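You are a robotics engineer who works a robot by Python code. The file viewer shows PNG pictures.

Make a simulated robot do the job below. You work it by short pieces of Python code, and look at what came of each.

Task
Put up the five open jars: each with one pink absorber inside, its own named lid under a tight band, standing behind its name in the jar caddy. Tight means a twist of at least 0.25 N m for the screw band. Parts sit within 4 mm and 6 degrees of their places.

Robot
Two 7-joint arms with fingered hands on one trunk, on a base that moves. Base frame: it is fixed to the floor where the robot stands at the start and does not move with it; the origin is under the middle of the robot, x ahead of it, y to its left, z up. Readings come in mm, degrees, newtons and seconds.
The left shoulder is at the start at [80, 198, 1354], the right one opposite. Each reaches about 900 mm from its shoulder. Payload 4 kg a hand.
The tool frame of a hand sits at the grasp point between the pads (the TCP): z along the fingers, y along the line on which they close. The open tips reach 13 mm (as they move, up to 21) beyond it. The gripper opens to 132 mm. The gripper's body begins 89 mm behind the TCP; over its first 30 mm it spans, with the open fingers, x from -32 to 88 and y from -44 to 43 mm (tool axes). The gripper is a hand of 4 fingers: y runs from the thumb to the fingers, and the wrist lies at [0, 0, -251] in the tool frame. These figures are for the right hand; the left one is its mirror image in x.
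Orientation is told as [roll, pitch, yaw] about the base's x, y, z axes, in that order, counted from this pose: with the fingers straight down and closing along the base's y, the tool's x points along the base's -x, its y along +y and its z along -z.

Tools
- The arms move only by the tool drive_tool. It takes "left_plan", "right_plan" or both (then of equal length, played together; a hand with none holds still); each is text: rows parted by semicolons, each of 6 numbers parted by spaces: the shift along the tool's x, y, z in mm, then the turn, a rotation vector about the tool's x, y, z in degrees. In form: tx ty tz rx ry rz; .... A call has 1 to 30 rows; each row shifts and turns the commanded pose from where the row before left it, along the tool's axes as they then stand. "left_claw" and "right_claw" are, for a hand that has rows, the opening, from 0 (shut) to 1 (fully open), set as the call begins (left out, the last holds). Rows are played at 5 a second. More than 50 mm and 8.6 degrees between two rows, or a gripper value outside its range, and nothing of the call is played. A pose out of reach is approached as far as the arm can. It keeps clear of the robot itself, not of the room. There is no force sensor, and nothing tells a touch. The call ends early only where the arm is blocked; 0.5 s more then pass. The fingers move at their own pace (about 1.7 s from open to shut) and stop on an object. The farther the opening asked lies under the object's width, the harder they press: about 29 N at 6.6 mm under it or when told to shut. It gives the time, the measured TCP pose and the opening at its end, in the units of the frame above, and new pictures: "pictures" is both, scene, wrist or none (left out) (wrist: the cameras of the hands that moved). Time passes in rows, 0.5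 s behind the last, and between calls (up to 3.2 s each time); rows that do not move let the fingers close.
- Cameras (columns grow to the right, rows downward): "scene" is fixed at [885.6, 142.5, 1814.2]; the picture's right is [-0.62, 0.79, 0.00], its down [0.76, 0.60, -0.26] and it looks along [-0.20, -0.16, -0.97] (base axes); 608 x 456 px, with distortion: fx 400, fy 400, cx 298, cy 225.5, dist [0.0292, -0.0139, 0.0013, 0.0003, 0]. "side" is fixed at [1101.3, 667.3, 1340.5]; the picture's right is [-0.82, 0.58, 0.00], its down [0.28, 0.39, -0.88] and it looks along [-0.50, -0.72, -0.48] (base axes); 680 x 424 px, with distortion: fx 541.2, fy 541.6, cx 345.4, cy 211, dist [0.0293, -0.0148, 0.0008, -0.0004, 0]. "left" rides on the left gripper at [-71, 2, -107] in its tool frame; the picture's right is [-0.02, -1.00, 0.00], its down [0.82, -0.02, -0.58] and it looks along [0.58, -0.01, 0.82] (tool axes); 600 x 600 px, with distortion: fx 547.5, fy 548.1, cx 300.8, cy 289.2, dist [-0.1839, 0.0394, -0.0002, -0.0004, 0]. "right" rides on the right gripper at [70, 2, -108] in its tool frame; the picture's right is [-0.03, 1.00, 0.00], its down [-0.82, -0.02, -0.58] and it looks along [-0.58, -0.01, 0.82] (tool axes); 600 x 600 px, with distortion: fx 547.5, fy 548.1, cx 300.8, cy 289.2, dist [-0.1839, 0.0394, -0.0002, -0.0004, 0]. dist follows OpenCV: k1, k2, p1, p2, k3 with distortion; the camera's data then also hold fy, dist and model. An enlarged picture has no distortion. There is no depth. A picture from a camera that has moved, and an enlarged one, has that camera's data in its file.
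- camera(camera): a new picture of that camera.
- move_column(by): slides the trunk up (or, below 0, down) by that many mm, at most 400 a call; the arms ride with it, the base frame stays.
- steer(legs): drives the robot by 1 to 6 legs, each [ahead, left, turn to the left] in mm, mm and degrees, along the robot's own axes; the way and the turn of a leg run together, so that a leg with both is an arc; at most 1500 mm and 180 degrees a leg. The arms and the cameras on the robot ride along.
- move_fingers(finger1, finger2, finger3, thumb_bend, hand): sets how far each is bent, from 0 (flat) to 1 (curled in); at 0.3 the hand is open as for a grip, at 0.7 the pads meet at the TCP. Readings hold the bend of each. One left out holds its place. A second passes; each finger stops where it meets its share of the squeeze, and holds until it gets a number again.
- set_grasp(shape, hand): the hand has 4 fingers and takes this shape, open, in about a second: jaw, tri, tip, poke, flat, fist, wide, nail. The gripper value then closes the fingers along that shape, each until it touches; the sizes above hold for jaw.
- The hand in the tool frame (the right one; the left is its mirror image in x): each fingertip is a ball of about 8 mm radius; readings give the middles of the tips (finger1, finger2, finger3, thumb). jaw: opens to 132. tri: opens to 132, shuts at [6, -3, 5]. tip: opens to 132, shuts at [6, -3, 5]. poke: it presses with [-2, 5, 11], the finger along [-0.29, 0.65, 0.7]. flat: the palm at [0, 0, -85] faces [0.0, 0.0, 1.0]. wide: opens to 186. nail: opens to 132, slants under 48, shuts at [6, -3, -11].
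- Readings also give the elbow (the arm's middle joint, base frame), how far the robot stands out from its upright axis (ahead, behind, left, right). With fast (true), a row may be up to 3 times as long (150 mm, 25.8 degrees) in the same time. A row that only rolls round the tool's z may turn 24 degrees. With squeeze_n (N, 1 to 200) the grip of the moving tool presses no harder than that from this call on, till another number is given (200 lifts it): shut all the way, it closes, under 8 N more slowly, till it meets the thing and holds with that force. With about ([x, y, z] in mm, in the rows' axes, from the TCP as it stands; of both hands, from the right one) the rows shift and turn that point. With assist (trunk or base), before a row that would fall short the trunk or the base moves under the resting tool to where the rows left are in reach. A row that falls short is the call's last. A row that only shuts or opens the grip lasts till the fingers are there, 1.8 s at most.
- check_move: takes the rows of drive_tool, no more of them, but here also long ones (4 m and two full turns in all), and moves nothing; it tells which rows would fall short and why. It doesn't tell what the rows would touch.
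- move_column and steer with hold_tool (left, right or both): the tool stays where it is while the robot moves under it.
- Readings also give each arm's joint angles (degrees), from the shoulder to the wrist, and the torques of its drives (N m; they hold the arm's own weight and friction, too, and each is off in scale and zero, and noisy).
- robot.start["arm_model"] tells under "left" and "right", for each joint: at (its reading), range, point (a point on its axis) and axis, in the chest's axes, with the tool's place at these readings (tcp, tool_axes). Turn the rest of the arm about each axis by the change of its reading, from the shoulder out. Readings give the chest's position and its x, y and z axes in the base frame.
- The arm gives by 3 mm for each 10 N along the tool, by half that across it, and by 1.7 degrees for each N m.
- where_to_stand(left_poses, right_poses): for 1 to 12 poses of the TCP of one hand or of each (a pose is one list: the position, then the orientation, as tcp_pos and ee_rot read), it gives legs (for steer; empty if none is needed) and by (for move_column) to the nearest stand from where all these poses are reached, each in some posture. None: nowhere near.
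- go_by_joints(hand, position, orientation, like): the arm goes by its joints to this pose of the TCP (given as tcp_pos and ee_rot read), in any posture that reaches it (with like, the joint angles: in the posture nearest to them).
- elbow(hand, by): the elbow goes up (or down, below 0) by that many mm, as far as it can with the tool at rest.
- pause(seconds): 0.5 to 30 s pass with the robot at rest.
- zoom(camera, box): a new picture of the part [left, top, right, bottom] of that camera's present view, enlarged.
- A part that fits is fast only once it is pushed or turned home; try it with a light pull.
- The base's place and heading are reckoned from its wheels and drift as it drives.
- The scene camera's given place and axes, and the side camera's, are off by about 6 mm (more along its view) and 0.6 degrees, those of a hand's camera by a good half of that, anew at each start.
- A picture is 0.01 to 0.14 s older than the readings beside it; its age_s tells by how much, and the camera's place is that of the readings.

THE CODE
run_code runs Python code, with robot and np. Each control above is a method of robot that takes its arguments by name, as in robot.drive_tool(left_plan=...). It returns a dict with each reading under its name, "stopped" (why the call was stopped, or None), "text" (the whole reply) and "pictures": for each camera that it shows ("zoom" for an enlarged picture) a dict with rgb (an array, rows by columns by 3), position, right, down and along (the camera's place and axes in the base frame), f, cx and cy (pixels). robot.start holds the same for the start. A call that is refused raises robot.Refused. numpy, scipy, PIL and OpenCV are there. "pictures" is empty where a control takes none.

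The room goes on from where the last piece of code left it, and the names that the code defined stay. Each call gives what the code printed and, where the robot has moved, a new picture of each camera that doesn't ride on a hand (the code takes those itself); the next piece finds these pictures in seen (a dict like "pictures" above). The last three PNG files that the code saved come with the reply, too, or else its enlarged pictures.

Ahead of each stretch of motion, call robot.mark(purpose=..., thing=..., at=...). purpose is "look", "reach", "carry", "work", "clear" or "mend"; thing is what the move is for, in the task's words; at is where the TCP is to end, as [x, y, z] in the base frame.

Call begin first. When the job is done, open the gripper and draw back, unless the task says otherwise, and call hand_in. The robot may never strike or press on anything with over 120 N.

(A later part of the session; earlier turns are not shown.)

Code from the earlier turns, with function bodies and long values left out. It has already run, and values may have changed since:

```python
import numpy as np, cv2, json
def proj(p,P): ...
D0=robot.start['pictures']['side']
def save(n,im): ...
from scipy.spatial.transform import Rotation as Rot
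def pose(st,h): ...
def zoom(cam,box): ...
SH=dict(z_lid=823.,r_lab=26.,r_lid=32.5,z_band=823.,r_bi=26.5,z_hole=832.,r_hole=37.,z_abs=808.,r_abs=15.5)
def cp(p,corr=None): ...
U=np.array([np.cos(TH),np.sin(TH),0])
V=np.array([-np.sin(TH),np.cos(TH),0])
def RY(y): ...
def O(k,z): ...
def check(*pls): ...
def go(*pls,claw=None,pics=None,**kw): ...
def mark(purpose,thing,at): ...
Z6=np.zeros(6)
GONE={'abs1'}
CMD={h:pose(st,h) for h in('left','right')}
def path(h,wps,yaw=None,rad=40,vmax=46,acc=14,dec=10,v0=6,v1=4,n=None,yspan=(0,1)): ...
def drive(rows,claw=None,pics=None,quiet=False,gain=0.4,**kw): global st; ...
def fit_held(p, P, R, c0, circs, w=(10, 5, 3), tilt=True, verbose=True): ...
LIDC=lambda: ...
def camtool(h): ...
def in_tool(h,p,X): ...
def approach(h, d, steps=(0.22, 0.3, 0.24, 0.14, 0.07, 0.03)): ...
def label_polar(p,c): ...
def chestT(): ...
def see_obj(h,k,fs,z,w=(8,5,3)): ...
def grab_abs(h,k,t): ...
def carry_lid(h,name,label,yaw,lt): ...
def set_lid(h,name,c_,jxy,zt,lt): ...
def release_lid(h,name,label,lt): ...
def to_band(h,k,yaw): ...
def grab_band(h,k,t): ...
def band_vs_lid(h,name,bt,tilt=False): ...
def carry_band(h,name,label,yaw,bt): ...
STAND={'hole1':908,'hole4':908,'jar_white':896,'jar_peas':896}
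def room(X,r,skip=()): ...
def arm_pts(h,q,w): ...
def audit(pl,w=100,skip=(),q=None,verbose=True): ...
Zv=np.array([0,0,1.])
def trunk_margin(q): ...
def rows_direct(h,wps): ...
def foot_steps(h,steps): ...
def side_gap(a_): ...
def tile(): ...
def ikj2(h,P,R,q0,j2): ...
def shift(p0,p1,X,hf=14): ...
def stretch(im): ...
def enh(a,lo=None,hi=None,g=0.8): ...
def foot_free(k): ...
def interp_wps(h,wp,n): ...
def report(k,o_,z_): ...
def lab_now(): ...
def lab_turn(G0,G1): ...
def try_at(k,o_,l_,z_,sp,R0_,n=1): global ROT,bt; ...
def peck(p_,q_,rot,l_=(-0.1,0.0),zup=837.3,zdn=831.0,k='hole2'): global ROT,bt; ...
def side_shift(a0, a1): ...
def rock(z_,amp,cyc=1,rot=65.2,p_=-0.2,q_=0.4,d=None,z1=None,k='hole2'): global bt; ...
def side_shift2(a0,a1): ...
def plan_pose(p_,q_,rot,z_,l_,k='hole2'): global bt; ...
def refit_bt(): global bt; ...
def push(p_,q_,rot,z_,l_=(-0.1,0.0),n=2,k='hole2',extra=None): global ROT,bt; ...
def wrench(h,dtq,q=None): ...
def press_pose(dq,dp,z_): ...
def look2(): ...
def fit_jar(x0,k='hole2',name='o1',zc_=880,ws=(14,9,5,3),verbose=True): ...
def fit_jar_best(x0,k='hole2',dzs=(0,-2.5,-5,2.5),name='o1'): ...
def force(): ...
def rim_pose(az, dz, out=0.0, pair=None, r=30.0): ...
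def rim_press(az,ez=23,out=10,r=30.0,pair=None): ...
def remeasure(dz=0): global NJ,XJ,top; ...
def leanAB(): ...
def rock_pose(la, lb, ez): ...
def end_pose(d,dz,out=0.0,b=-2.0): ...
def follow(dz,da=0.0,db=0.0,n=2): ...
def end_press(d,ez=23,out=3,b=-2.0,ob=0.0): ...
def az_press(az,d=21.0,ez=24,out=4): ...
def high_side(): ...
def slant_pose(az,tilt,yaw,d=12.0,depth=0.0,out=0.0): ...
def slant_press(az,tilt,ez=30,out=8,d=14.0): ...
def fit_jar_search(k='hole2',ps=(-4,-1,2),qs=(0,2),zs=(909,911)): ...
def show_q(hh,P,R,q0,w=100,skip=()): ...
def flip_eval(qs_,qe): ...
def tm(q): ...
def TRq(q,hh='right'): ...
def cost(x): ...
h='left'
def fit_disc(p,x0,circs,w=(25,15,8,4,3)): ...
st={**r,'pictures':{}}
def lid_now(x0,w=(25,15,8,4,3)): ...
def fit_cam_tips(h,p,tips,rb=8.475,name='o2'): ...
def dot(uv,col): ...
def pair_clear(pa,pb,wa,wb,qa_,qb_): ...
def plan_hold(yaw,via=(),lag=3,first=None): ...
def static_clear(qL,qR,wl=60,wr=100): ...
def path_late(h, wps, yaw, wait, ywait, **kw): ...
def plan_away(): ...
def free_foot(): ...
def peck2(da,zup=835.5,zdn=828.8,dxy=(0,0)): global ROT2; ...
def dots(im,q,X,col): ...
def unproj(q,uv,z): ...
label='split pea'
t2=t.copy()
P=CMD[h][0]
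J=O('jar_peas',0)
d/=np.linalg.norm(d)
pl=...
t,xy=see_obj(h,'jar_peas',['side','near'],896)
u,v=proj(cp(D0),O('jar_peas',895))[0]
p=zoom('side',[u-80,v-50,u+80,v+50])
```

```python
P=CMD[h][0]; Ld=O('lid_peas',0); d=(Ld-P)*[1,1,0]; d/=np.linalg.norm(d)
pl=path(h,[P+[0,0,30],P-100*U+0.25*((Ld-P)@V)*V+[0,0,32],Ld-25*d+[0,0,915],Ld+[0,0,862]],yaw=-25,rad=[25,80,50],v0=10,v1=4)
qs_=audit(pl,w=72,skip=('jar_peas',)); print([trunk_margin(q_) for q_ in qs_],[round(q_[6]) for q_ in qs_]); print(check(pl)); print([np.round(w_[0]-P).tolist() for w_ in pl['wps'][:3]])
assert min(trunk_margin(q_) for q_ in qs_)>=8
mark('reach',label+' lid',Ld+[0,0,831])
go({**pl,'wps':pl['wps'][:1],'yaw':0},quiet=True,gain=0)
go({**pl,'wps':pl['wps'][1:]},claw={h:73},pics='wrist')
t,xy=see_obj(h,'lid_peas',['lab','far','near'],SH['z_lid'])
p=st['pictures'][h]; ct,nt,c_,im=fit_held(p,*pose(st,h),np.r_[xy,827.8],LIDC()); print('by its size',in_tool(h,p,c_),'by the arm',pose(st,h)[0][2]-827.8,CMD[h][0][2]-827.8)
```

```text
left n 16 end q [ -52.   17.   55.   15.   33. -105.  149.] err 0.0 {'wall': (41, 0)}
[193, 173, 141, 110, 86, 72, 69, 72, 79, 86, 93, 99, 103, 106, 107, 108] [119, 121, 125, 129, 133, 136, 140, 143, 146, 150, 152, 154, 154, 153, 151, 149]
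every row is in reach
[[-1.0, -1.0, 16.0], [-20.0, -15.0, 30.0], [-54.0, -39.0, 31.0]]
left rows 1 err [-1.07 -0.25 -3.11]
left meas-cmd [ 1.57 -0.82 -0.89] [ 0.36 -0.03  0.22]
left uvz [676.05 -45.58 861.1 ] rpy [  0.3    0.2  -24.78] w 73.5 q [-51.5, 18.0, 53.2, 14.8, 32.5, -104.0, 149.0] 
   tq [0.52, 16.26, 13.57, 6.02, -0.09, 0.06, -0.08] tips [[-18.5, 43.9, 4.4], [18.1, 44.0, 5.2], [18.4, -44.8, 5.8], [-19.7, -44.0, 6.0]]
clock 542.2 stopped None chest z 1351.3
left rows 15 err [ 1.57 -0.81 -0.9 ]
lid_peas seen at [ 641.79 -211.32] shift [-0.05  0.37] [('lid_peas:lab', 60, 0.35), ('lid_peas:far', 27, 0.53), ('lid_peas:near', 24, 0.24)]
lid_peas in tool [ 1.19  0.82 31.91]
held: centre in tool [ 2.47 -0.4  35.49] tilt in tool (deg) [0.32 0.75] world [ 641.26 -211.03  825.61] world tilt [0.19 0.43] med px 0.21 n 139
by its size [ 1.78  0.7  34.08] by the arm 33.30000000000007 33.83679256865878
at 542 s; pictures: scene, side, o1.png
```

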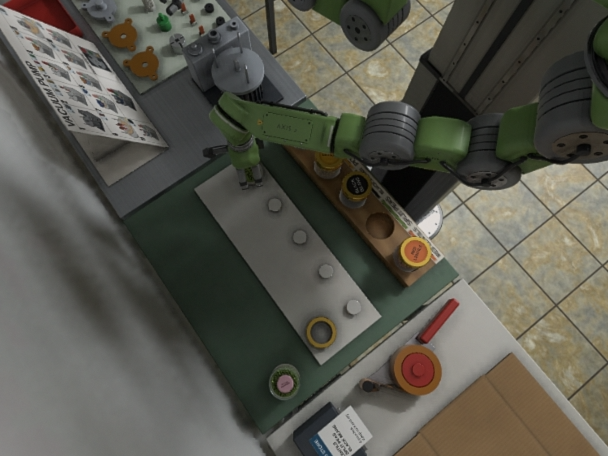

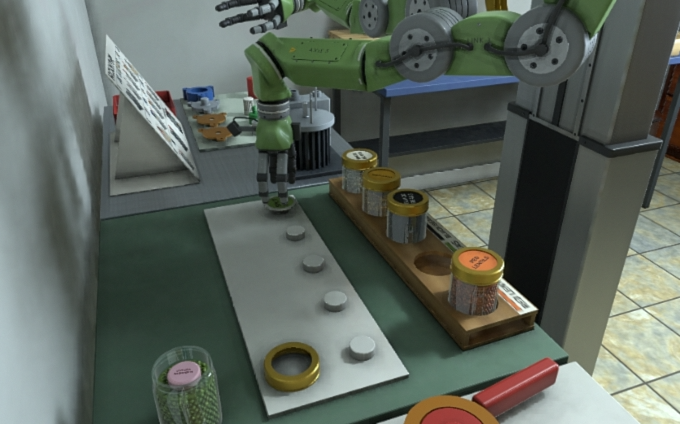

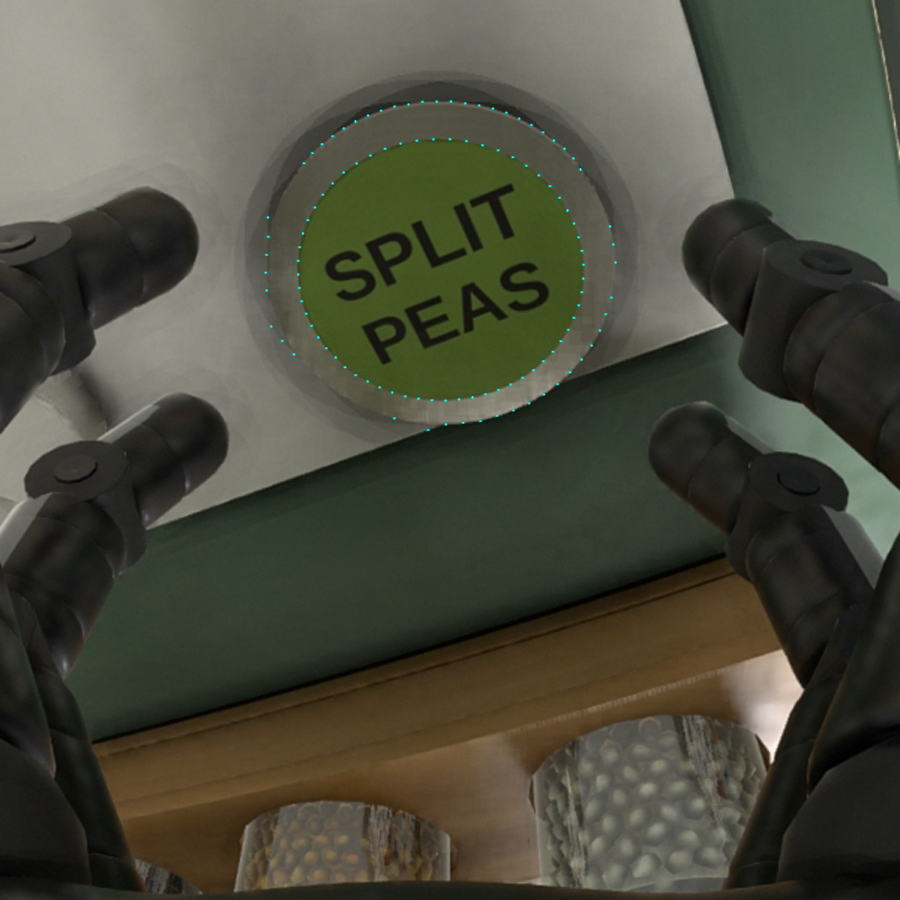

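```python
drive({h:approach(h,np.array([0.9,0.1,29.6]),steps=(0.22,0.32,0.26,0.14,0.06))},gain=0.3,quiet=True,pics='wrist')
p=st['pictures'][h]; camtool(h); ct,nt,c_,im=fit_held(p,*pose(st,h),O('lid_peas',827),LIDC()); save('o1',im)
lt=in_tool(h,p,c_); print('lid in tool',lt,'TCP z',pose(st,h)[0][2],CMD[h][0][2])
if 3.7<lt[2]<5.4 and np.linalg.norm(lt[:2]-[0.5,0.7])<1.6:
    drive({h:[Z6]*2},claw={h:0},squeeze_n=6,gain=0.2,pics='wrist'); GONE.add('lid_peas')
    p=st['pictures'][h]; camtool(h); ct,nt,c_,im=fit_held(p,*pose(st,h),O('lid_peas',827),LIDC()); save('o2',im)
    lt=in_tool(h,p,c_); print('lid in tool',lt,st['left_grip_width'])
```

```text
held: centre in tool [-1.78 -0.24  2.91] tilt in tool (deg) [0.12 0.17] world [ 642.33 -212.9   828.19] world tilt [-0.03 -0.01] med px 0.22 n 138
lid in tool [0.74 0.59 4.9 ] TCP z 831.1 831.7568455930634
left meas-cmd [-0.51 -0.32 -0.56] [ 0.05 -0.02  0.16]
left uvz [673.62 -45.38 831.2 ] rpy [  0.2    0.1  -24.68] w 49.7 q [-51.5, 19.6, 47.8, 14.8, 30.2, -98.8, 146.7] 
   tq [0.32, 16.95, 13.24, 5.97, -0.06, 0.0, -0.04] tips [[-18.0, 33.8, 4.6], [17.4, 34.9, 5.8], [18.0, -34.3, 5.0], [-18.1, -32.2, 5.0]]
clock 545.1 stopped None chest z 1351.3
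held: centre in tool [-0.47  0.29  2.56] tilt in tool (deg) [0.05 0.11] world [ 641.65 -211.77  828.64] world tilt [-0.02 -0.11] med px 0.24 n 133
lid in tool [1.97 0.98 4.62] 49.7
at 545 s; pictures: scene, side, o1.png, o2.png
```

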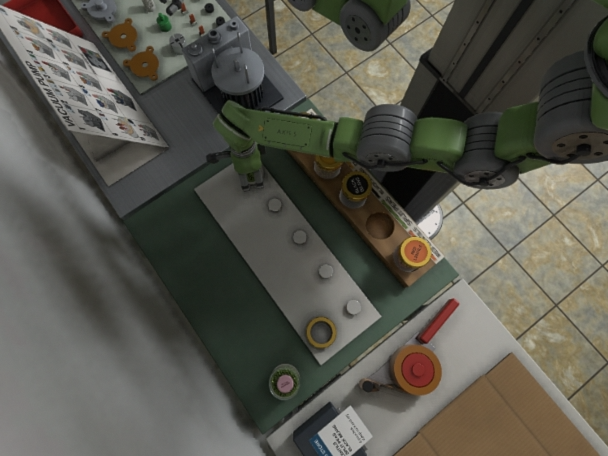

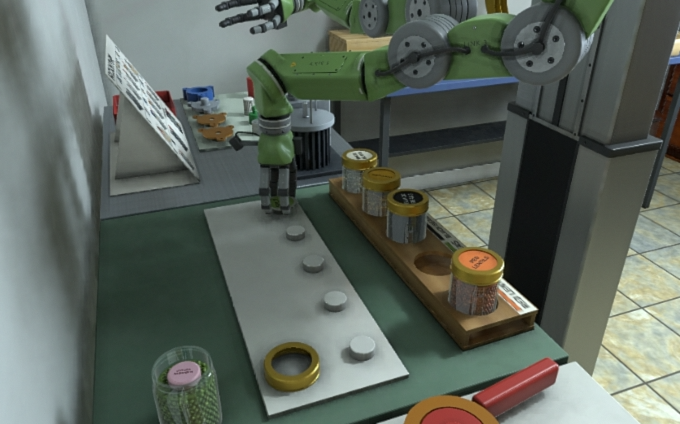

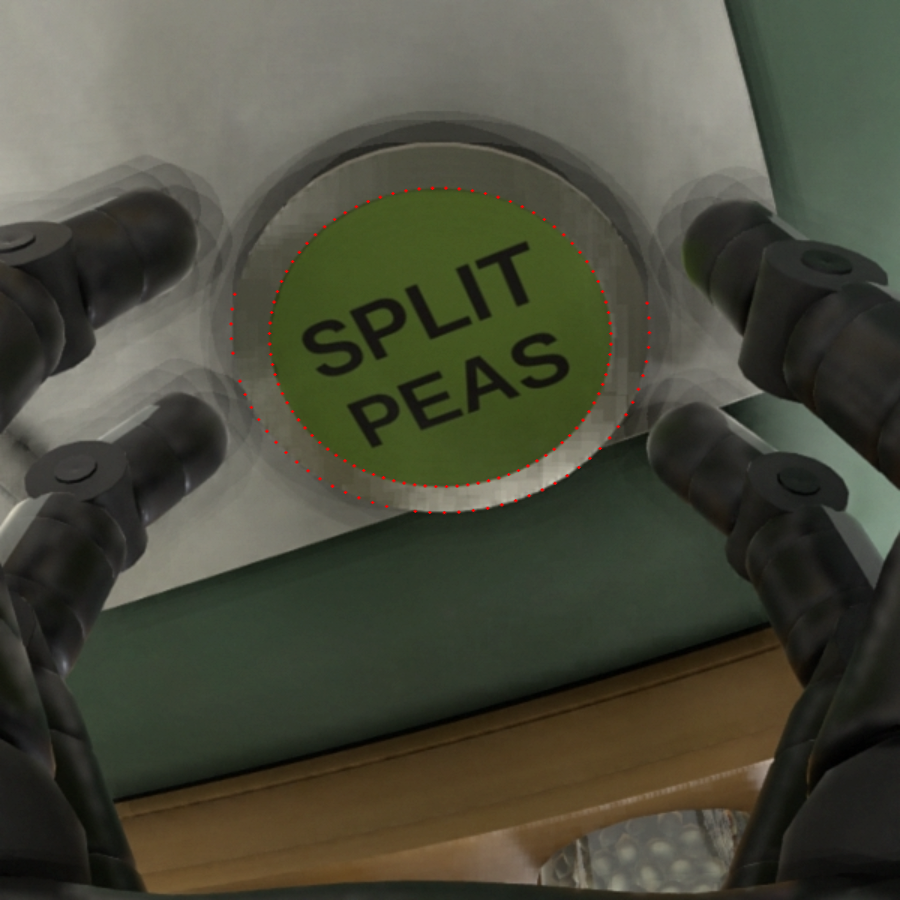

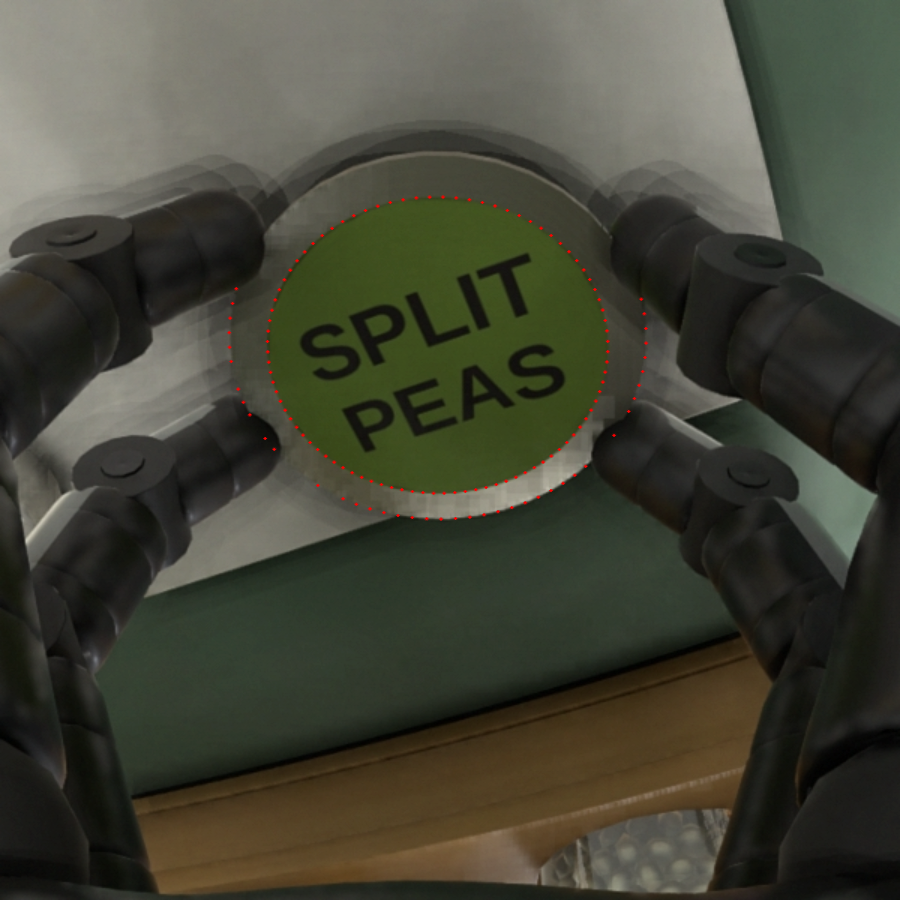

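```python
c,A=chestT(); P=CMD[h][0]; J=O('jar_peas',0); d=(J-P)*[1,1,0]; d/=np.linalg.norm(d)
pl=path(h,[P+[0,0,85],J-115*d+[0,0,940],J+[0,0,940],J+[0,0,914]],yaw=10,rad=[60,80,20],yspan=(0.15,0.95),v0=4,acc=9,v1=2.5,dec=6,vmax=42)
qs_=audit(pl,w=52,skip=('jar_peas',)); print([trunk_margin(q_) for q_ in qs_],[round(q_[6]) for q_ in qs_])
assert min(trunk_margin(q_) for q_ in qs_)>=8
c_,jxy,zt=carry_lid(h,'peas',label,10,lt)
print(in_tool(h,st['pictures'][h],c_))
```

```text
left n 20 end q [   7.   32.   44.   13.   35. -109.  128.] err 0.0 {'wall': (41, 18)}
[110, 109, 107, 104, 100, 95, 91, 87, 85, 86, 92, 103, 119, 138, 156, 173, 186, 195, 197, 197] [147, 148, 150, 153, 152, 150, 149, 146, 144, 142, 139, 137, 134, 132, 130, 129, 128, 128, 129, 128]
left meas-cmd [ 0.18  0.38 -1.69] [-0.6   0.05 -0.48]
left uvz [910.06 427.7  912.3 ] rpy [-0.6   0.    9.52] w 48.8 q [6.5, 32.8, 46.2, 8.5, 34.1, -106.1, 126.4] 
   tq [1.01, 18.61, 13.38, 6.5, -0.18, 0.0, -0.08] tips [[-18.0, 33.8, 4.6], [17.8, 33.6, 4.6], [18.0, -34.3, 5.0], [-18.9, -32.2, 5.7]]
clock 549.6 stopped None chest z 1351.0
left rows 20 err [ 0.19  0.37 -1.7 ]
held: centre in tool [1.48 0.63 5.19] tilt in tool (deg) [-0.33 -0.14] world [986.47 188.3  907.11] world tilt [0.37 0.43] med px 0.19 n 139
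jar_peas seen at [986.37 189.23] shift [0.55 0.87] [('jar_peas:side', 28, 0.2), ('jar_peas:near', 24, 0.19)]
lid - jar [ 0.1  -0.93] lid top 907.1086011932587 907.3959496465174
[1.91 0.96 4.76]
at 550 s; pictures: scene, side, o1.png
```

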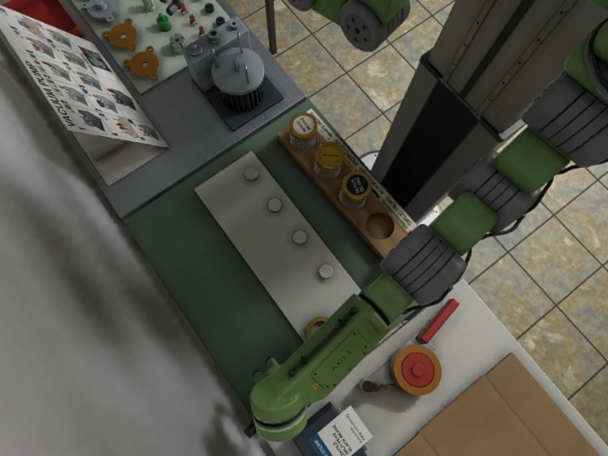

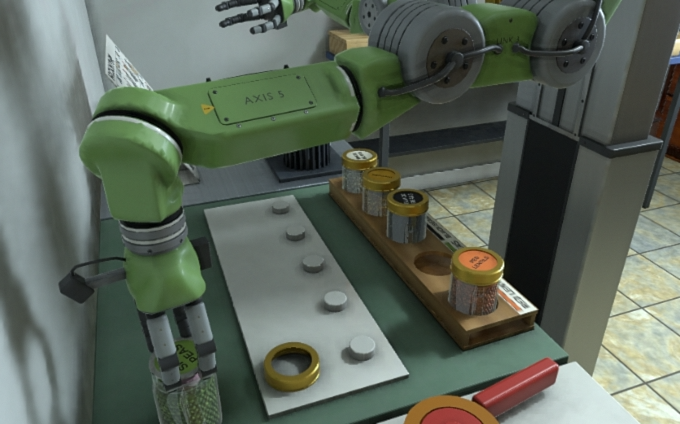

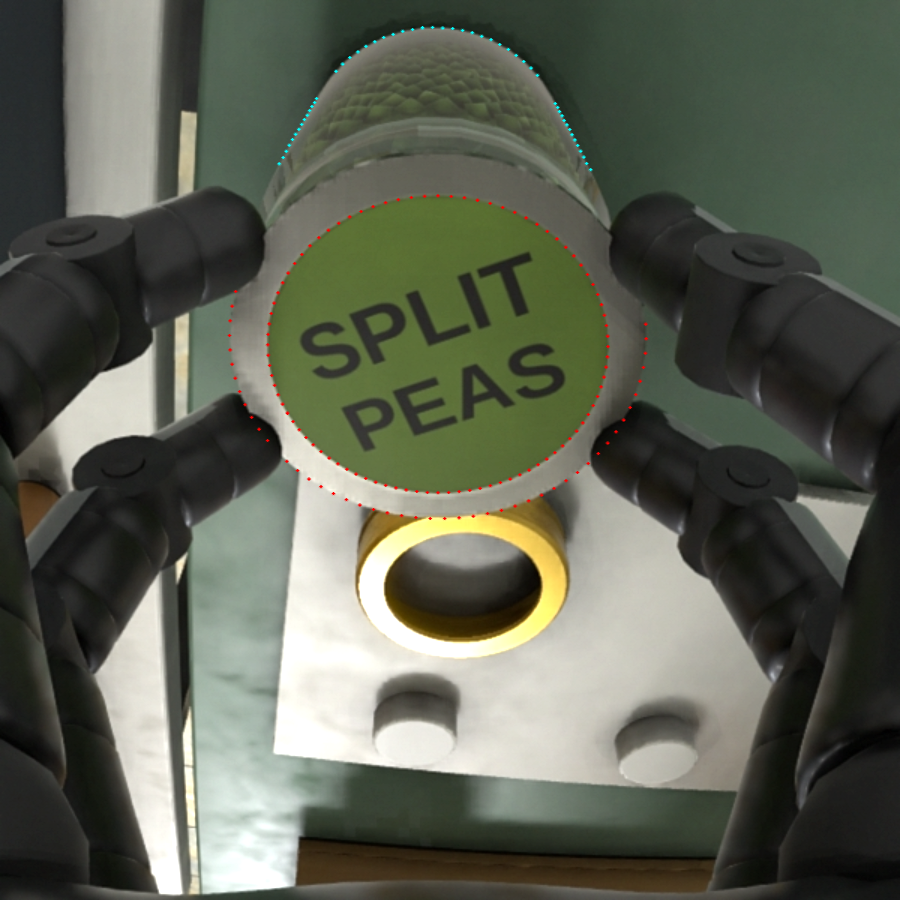

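```python
c_,jxy,zt=set_lid(h,'peas',c_,jxy,zt+0.3,lt)
print(in_tool(h,st['pictures'][h],c_))
u,v=proj(cp(D0),O('jar_peas',890))[0]; p=zoom('side',[u-66,v-41,u+66,v+41]); save('o3',cv2.resize(np.clip(p['rgb']*1.8,0,255).astype(np.uint8),None,fx=1.5,fy=1.5,interpolation=cv2.INTER_CUBIC))
```

```text
left meas-cmd [-1.   -1.06 -1.02] [-0.05  0.1   0.21]
left uvz [909.   427.02 902.4 ] rpy [-0.3   0.1  10.02] w 49.1 q [6.5, 32.8, 42.9, 12.8, 34.7, -107.3, 127.5] 
   tq [0.78, 17.78, 12.52, 5.74, -0.21, -0.03, -0.08] tips [[-18.0, 33.8, 4.6], [17.8, 33.6, 4.6], [18.0, -34.3, 5.0], [-18.9, -32.2, 5.7]]
clock 550.8 stopped None chest z 1346.5
held: centre in tool [-0.04  1.22  5.1 ] tilt in tool (deg) [ 0.22 -0.26] world [986.83 188.39 897.29] world tilt [-0.12  0.05] med px 0.18 n 136
jar_peas seen at [986.45 188.49] shift [0.63 0.13] [('jar_peas:side', 28, 0.24), ('jar_peas:near', 24, 0.19)]
lid - jar [ 0.38 -0.1 ] lid top 897.2929493366772 897.5381237182266
[1.97 0.91 4.53]
at 551 s; pictures: scene, side, o1.png, o3.png
```

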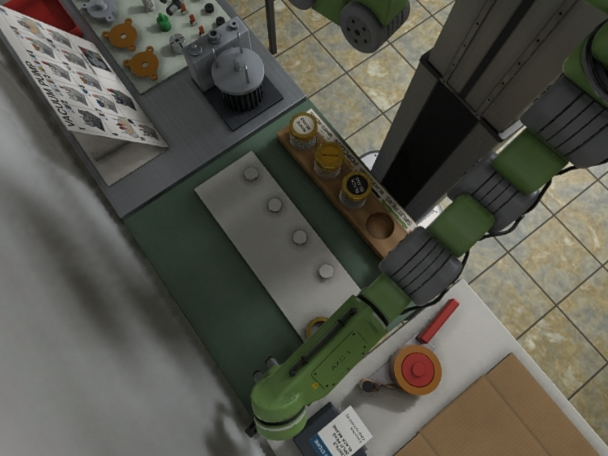

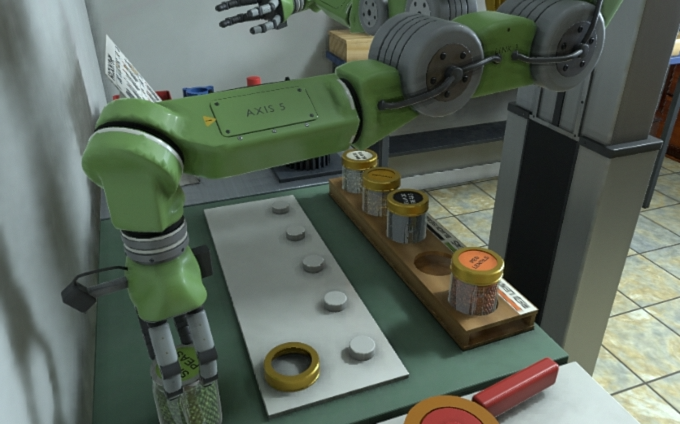

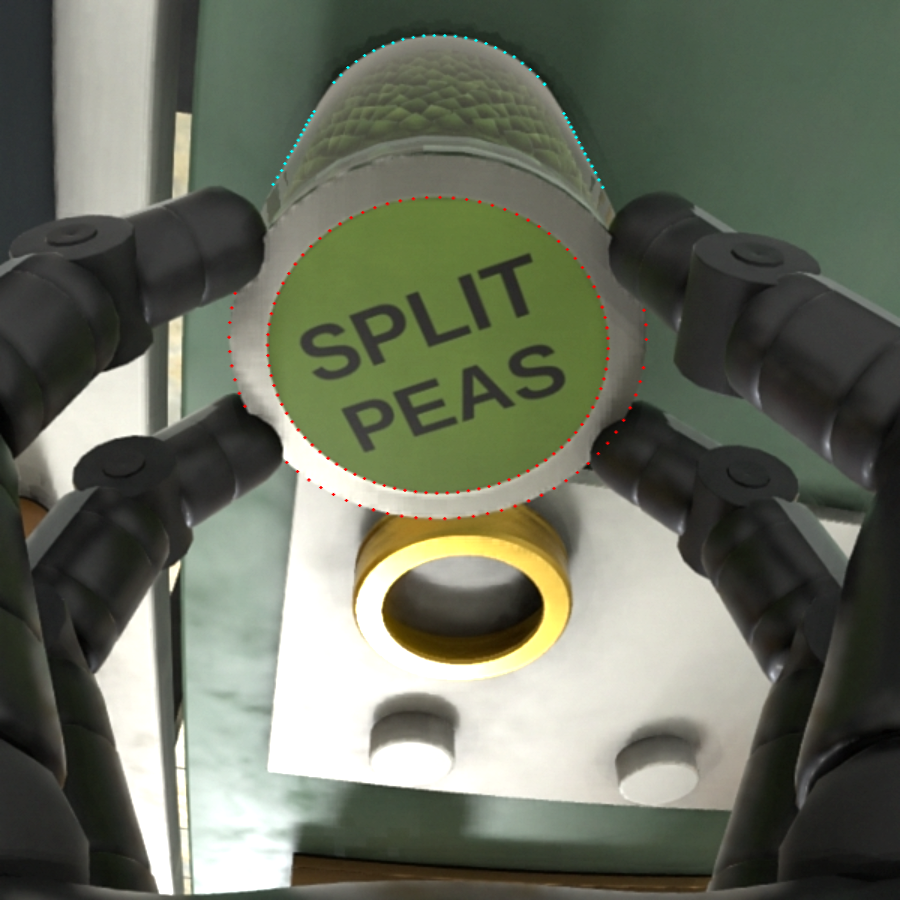

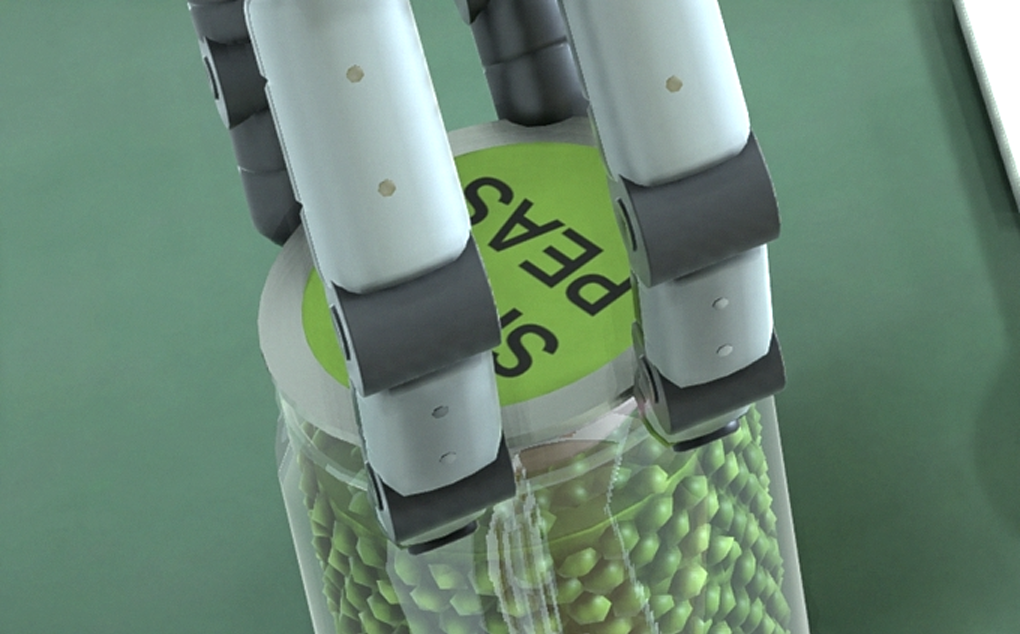

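```python
c_,jxy=release_lid(h,'peas',label,lt)
print(st['left_grip_width'],st['left_fingertips'])
G=label_polar(st['pictures'][h],c_)
STAND['jar_peas']=898; c,A=chestT()
P=CMD[h][0]; B=O('band4',0)
pl=path(h,[P+[0,0,36],B+[0,0,936],B+[0,0,860]],yaw=30,rad=[18,50],v0=5,acc=10,v1=3,dec=8,yspan=(0.25,1))
qs_=audit(pl,w=80); print([trunk_margin(q_) for q_ in qs_],[q_.round(0).tolist() for q_ in qs_[-2:]])
show_q(h,O('band4',825.5),RY(30),qs_[-1],80)
```

```text
held: centre in tool [ 1.98 -0.65  3.17] tilt in tool (deg) [ 0.11 -0.26] world [985.56 188.59 898.24] world tilt [0.09 0.03] med px 0.23 n 142
jar_peas seen at [985.35 188.33] shift [-0.48 -0.03] [('jar_peas:side', 28, 0.19), ('jar_peas:near', 24, 0.09)]
lid - jar [0.22 0.27] lid top 898.2428858700852 897.5130919849306
69.1 [[-17.8, 42.3, 4.3], [17.5, 41.5, 6.4], [18.7, -41.4, 6.3], [-18.7, -41.9, 6.2]]
left n 10 end q [   4.  -15.   80.   25.   36. -110.  151.] err 0.0 {'jar_peas': (6, 0), 'wall': (39, 0)}
[198, 196, 173, 138, 98, 68, 59, 60, 61, 62] [[4.0, -15.0, 81.0, 26.0, 36.0, -111.0, 150.0], [4.0, -15.0, 80.0, 25.0, 36.0, -110.0, 151.0]]
TCP [775. 394.] 826 q [   4.  -13.   74.   25.   33. -104.  149.] err 0.0 trunk 68 elbow [ 473.  372. 1133.] wrist [ 775.  394. 1077.] {'jar_peas': 32}
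at 552 s; pictures: scene, side, o2.png
```

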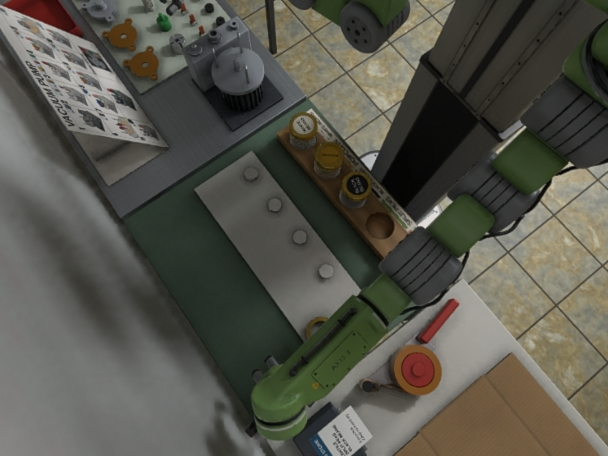

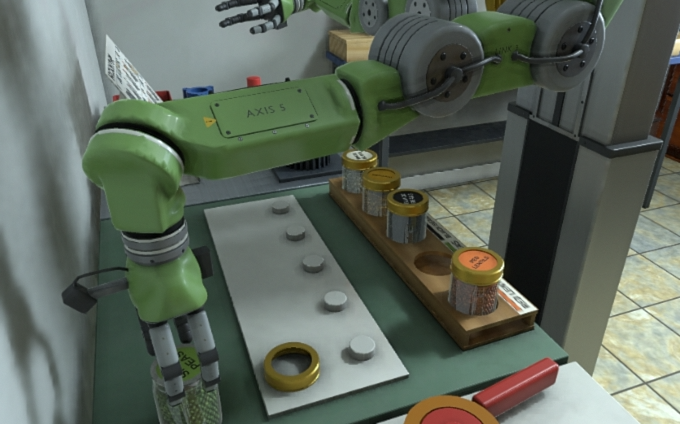

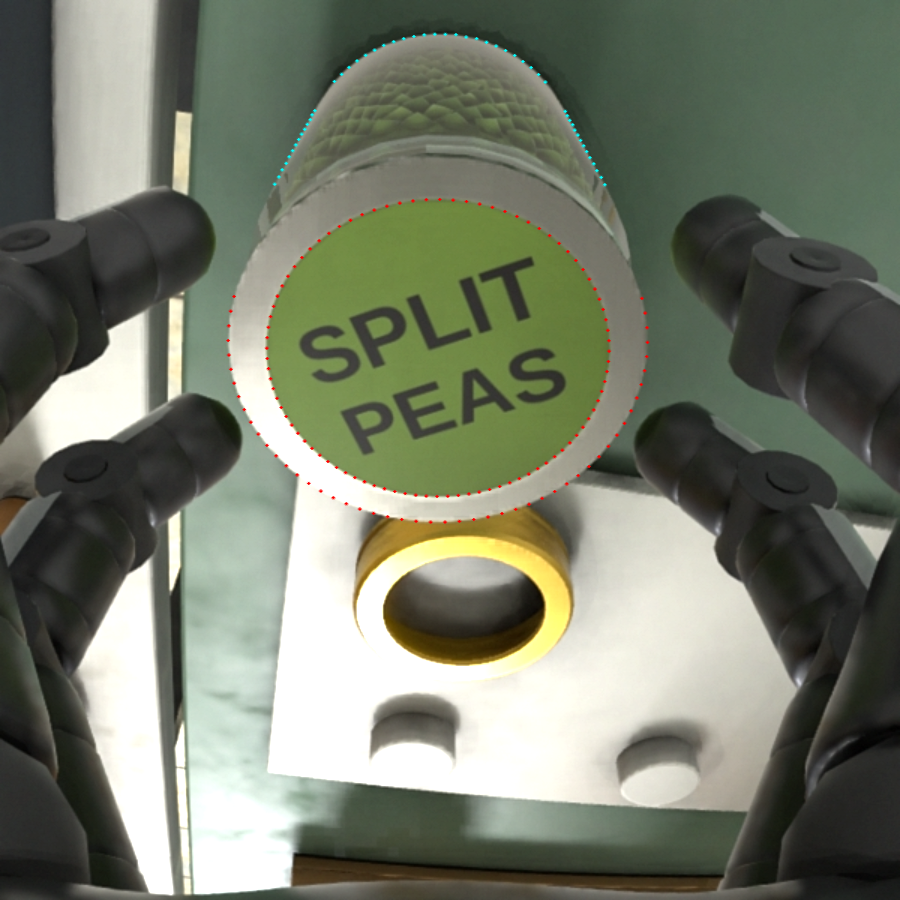

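```python
t,xy=to_band(h,'band4',30)
```

```text
left meas-cmd [ 0.24 -0.44 -1.2 ] [0.11 0.34 0.02]
left uvz [775.07 393.31 858.8 ] rpy [ 0.2   0.3  30.02] w 80.3 q [3.8, -13.4, 73.8, 30.5, 36.1, -111.1, 152.0] 
   tq [-0.32, 11.39, 12.97, 5.68, -0.14, 0.03, -0.05] tips [[-17.5, 47.3, 4.6], [18.1, 48.7, 5.8], [18.3, -48.0, 6.4], [-19.6, -48.4, 5.7]]
clock 554.6 stopped None chest z 1356.5
left rows 10 err [ 0.24 -0.44 -1.2 ]
band4 seen at [848.77 188.57] shift [0.42 0.23] [('band4:in', 38, 0.07), ('band4:near', 22, 0.27), ('band4:far', 30, 0.35)]
band4 in tool [ 0.18  0.96 32.09]
at 555 s; pictures: scene, side, o1.png
```

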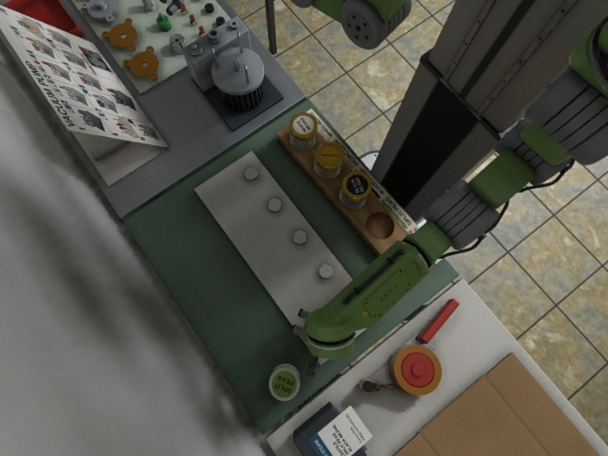

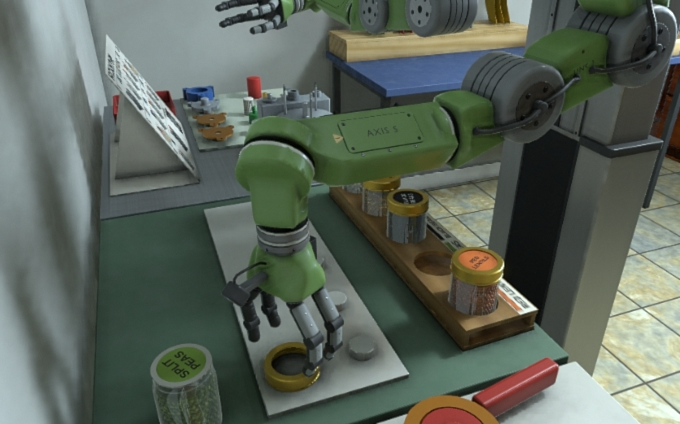

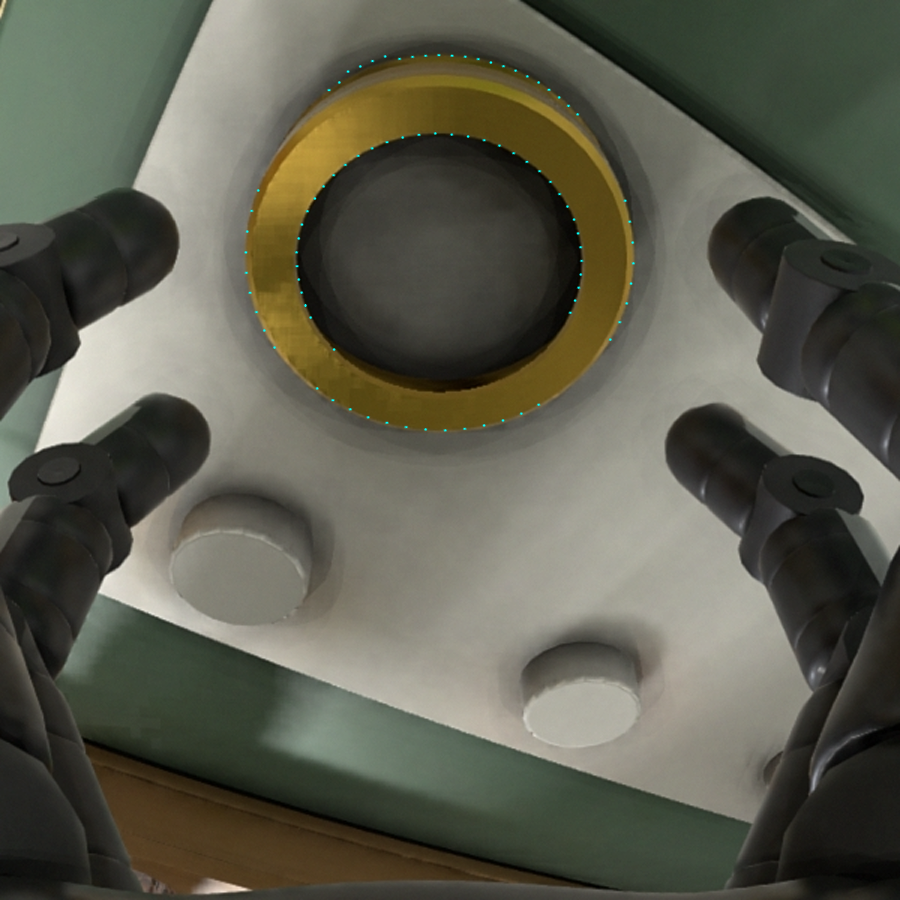

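```python
t2=t.copy(); t2[0]-=0.4; t2[2]+=0.6
bt=grab_band(h,'band4',t2)
foot,lw,jxy,zt=carry_band(h,'peas',label,45,bt)
```

```text
left meas-cmd [ 0.86  0.11 -0.75] [ 0.06  0.11 -0.06]
left uvz [775.94 394.35 824.3 ] rpy [ 0.2   0.3  29.92] w 56.8 q [3.9, -11.3, 68.2, 29.8, 33.2, -105.1, 148.9] 
   tq [0.59, 11.34, 13.2, 5.94, -0.1, -0.12, -0.03] tips [[-18.0, 37.0, 4.8], [18.2, 36.4, 5.5], [18.9, -37.4, 5.0], [-19.2, -35.7, 5.2]]
clock 557.6 stopped None chest z 1356.5
held: centre in tool [ 1.83  0.33 -3.31] tilt in tool (deg) [0.58 0.38] world [847.87 188.52 827.62] world tilt [-0.32  0.1 ] med px 0.35 n 91
band in tool [ 0.91  0.53 -1.22]
left meas-cmd [1.23 0.04 0.62] [ 0.07 -0.31  0.12]
left uvz [910.05 428.53 920.4 ] rpy [-0.1  -0.3  45.12] w 56.6 q [6.4, 31.1, 46.8, 12.4, 35.3, -109.4, 163.7] 
   tq [0.27, 18.47, 13.89, 6.31, -0.14, 0.02, -0.06] tips [[-18.0, 37.0, 4.8], [18.2, 36.4, 5.5], [18.9, -37.4, 5.0], [-19.2, -35.7, 5.2]]
clock 560.4 stopped None chest z 1351.2
left rows 12 err [1.23 0.04 0.62]
held: centre in tool [ 1.3   0.02 -2.24] tilt in tool (deg) [0.37 0.8 ] world [986.96 187.75 922.63] world tilt [-1.04  0.44] med px 0.24 n 93
jar_peas seen at [986.15 187.94] shift [ 0.33 -0.42] [('jar_peas:side', 26, 0.16), ('jar_peas:near', 24, 0.1)]
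lid [986.26 188.12 898.52] tilt [-0. -0.] med px 0.04
lid-jar [0.11 0.18] lid - band foot [-1.04  0.51] jar - band foot [-1.14  0.33] band top 922.6301029536373 922.1232372050645
at 560 s; pictures: scene, side, o3.png, o1.png, o2.png
```

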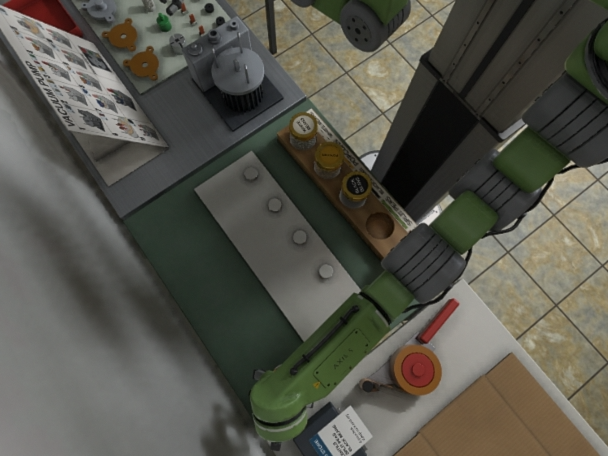

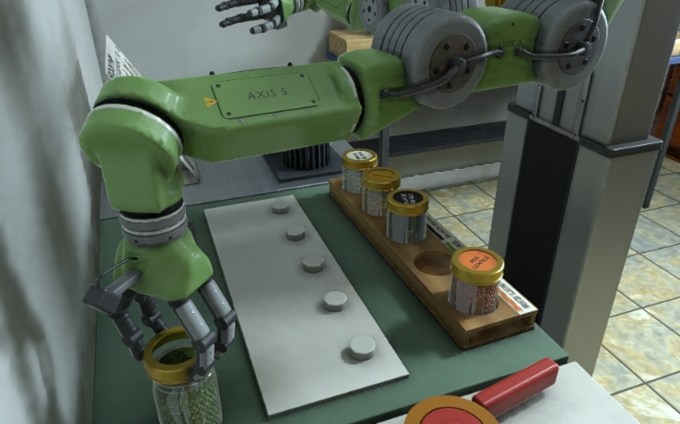

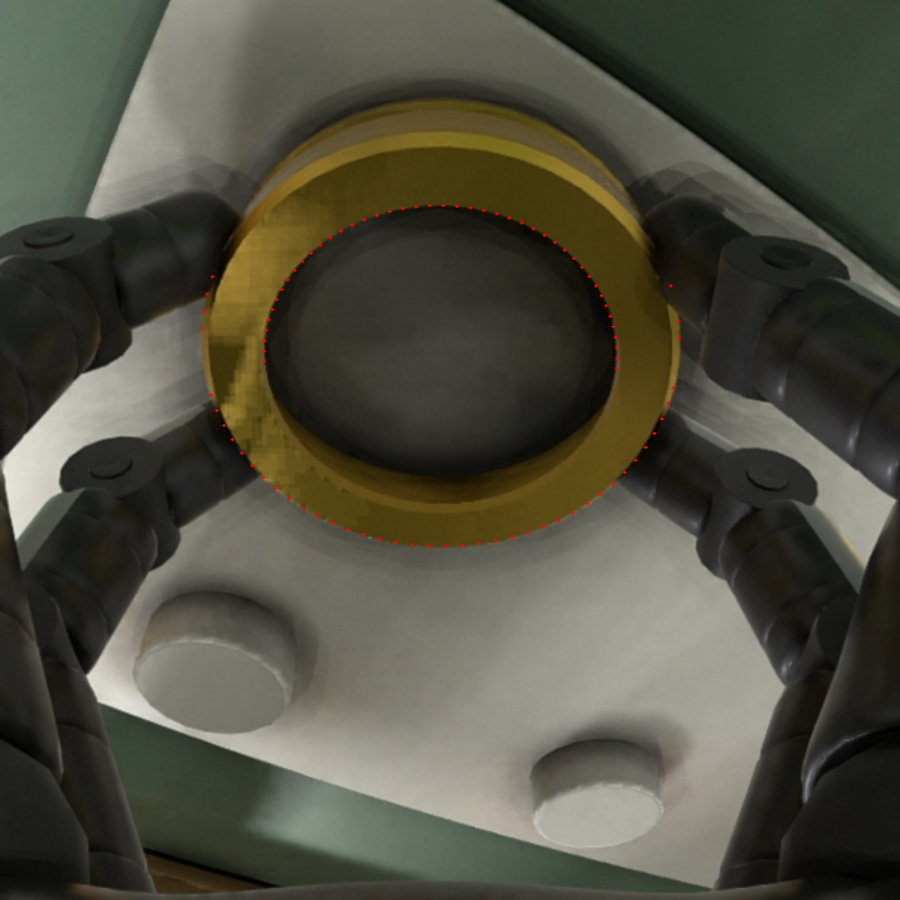

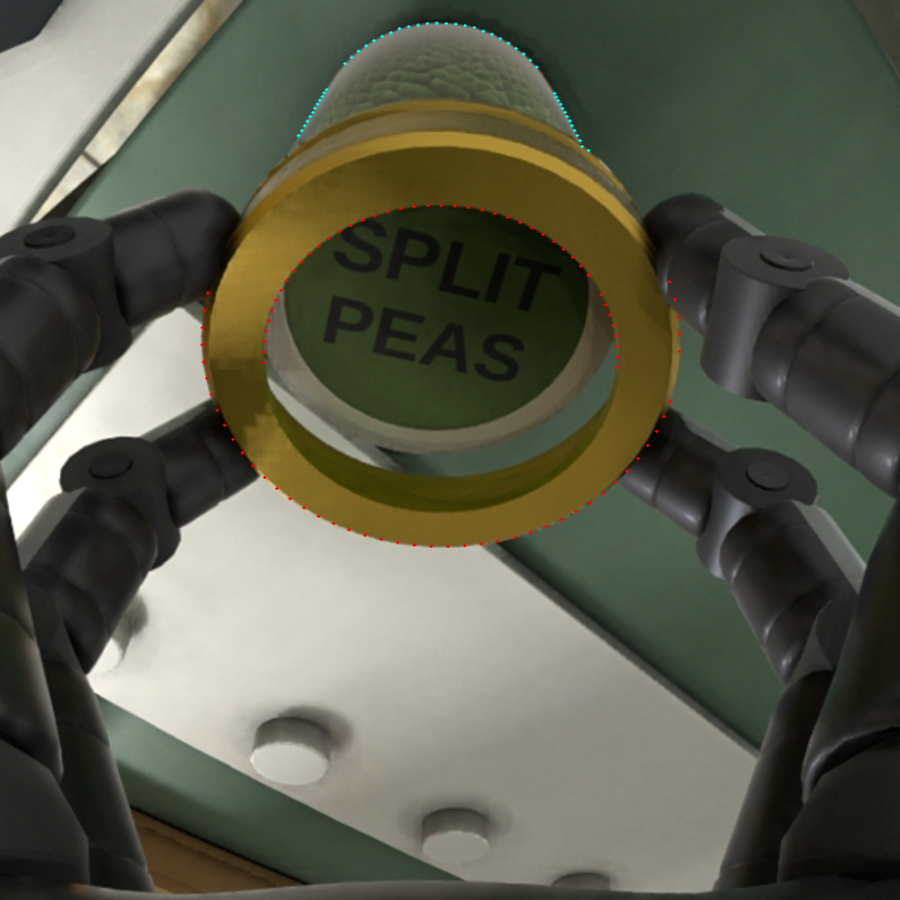

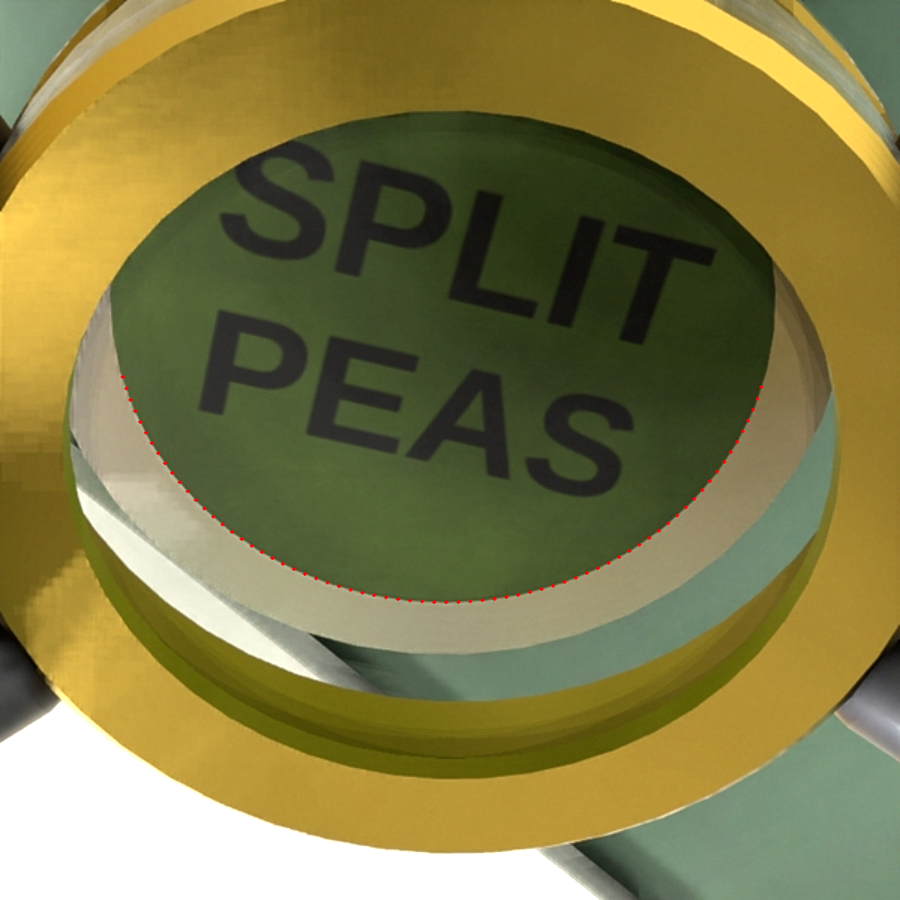

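```python
P,R=CMD[h]; dd=(0.7*lw[:2]+0.3*jxy-foot[:2])
nw=np.r_[np.radians([-0.7,0.25]),1]; nw/=np.linalg.norm(nw); Rc=Rot.from_rotvec(np.cross(nw,Zv)).as_matrix()
ft=P+R@np.r_[bt[:2],bt[2]+18.5]; P1=ft+Rc@(P-ft)+np.r_[dd,-3.6]
drive({h:rows_direct(h,interp_wps(h,(P1,Rc@R),2))},pics='wrist',gain=0.3)
foot,lw,jxy,zt=band_vs_lid(h,'peas',bt)
print('foot over lid',foot[2]-lw[2])
```

```text
left meas-cmd [-1.61  0.24  0.78] [-0.   -0.06 -0.03]
left uvz [906.81 428.31 917.2 ] rpy [ 0.5   0.3  45.02] w 56.6 q [6.4, 31.7, 45.4, 13.0, 35.6, -110.2, 164.1] 
   tq [0.51, 18.89, 13.66, 6.19, -0.1, -0.02, -0.06] tips [[-18.0, 37.0, 4.8], [18.2, 36.4, 5.5], [18.9, -37.4, 5.0], [-19.2, -35.7, 5.2]]
clock 561.1 stopped None chest z 1350.3
held: centre in tool [ 0.23 -2.18 -0.57] tilt in tool (deg) [0.34 0.77] world [985.82 187.   917.75] world tilt [-0.18  0.22] med px 0.26 n 92
jar_peas seen at [987.07 186.73] shift [ 1.25 -1.63] [('jar_peas:side', 26, 0.17), ('jar_peas:near', 24, 0.11)]
lid [987.24 186.96 897.83] tilt [0. 0.] med px 0.02
lid-jar [0.16 0.23] lid - band foot [1.36 0.02] jar - band foot [ 1.2 -0.2] band top 917.7513865222896 918.0838789893908
foot over lid 1.4239099055613451
at 561 s; pictures: scene, side, o1.png, o2.png
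```

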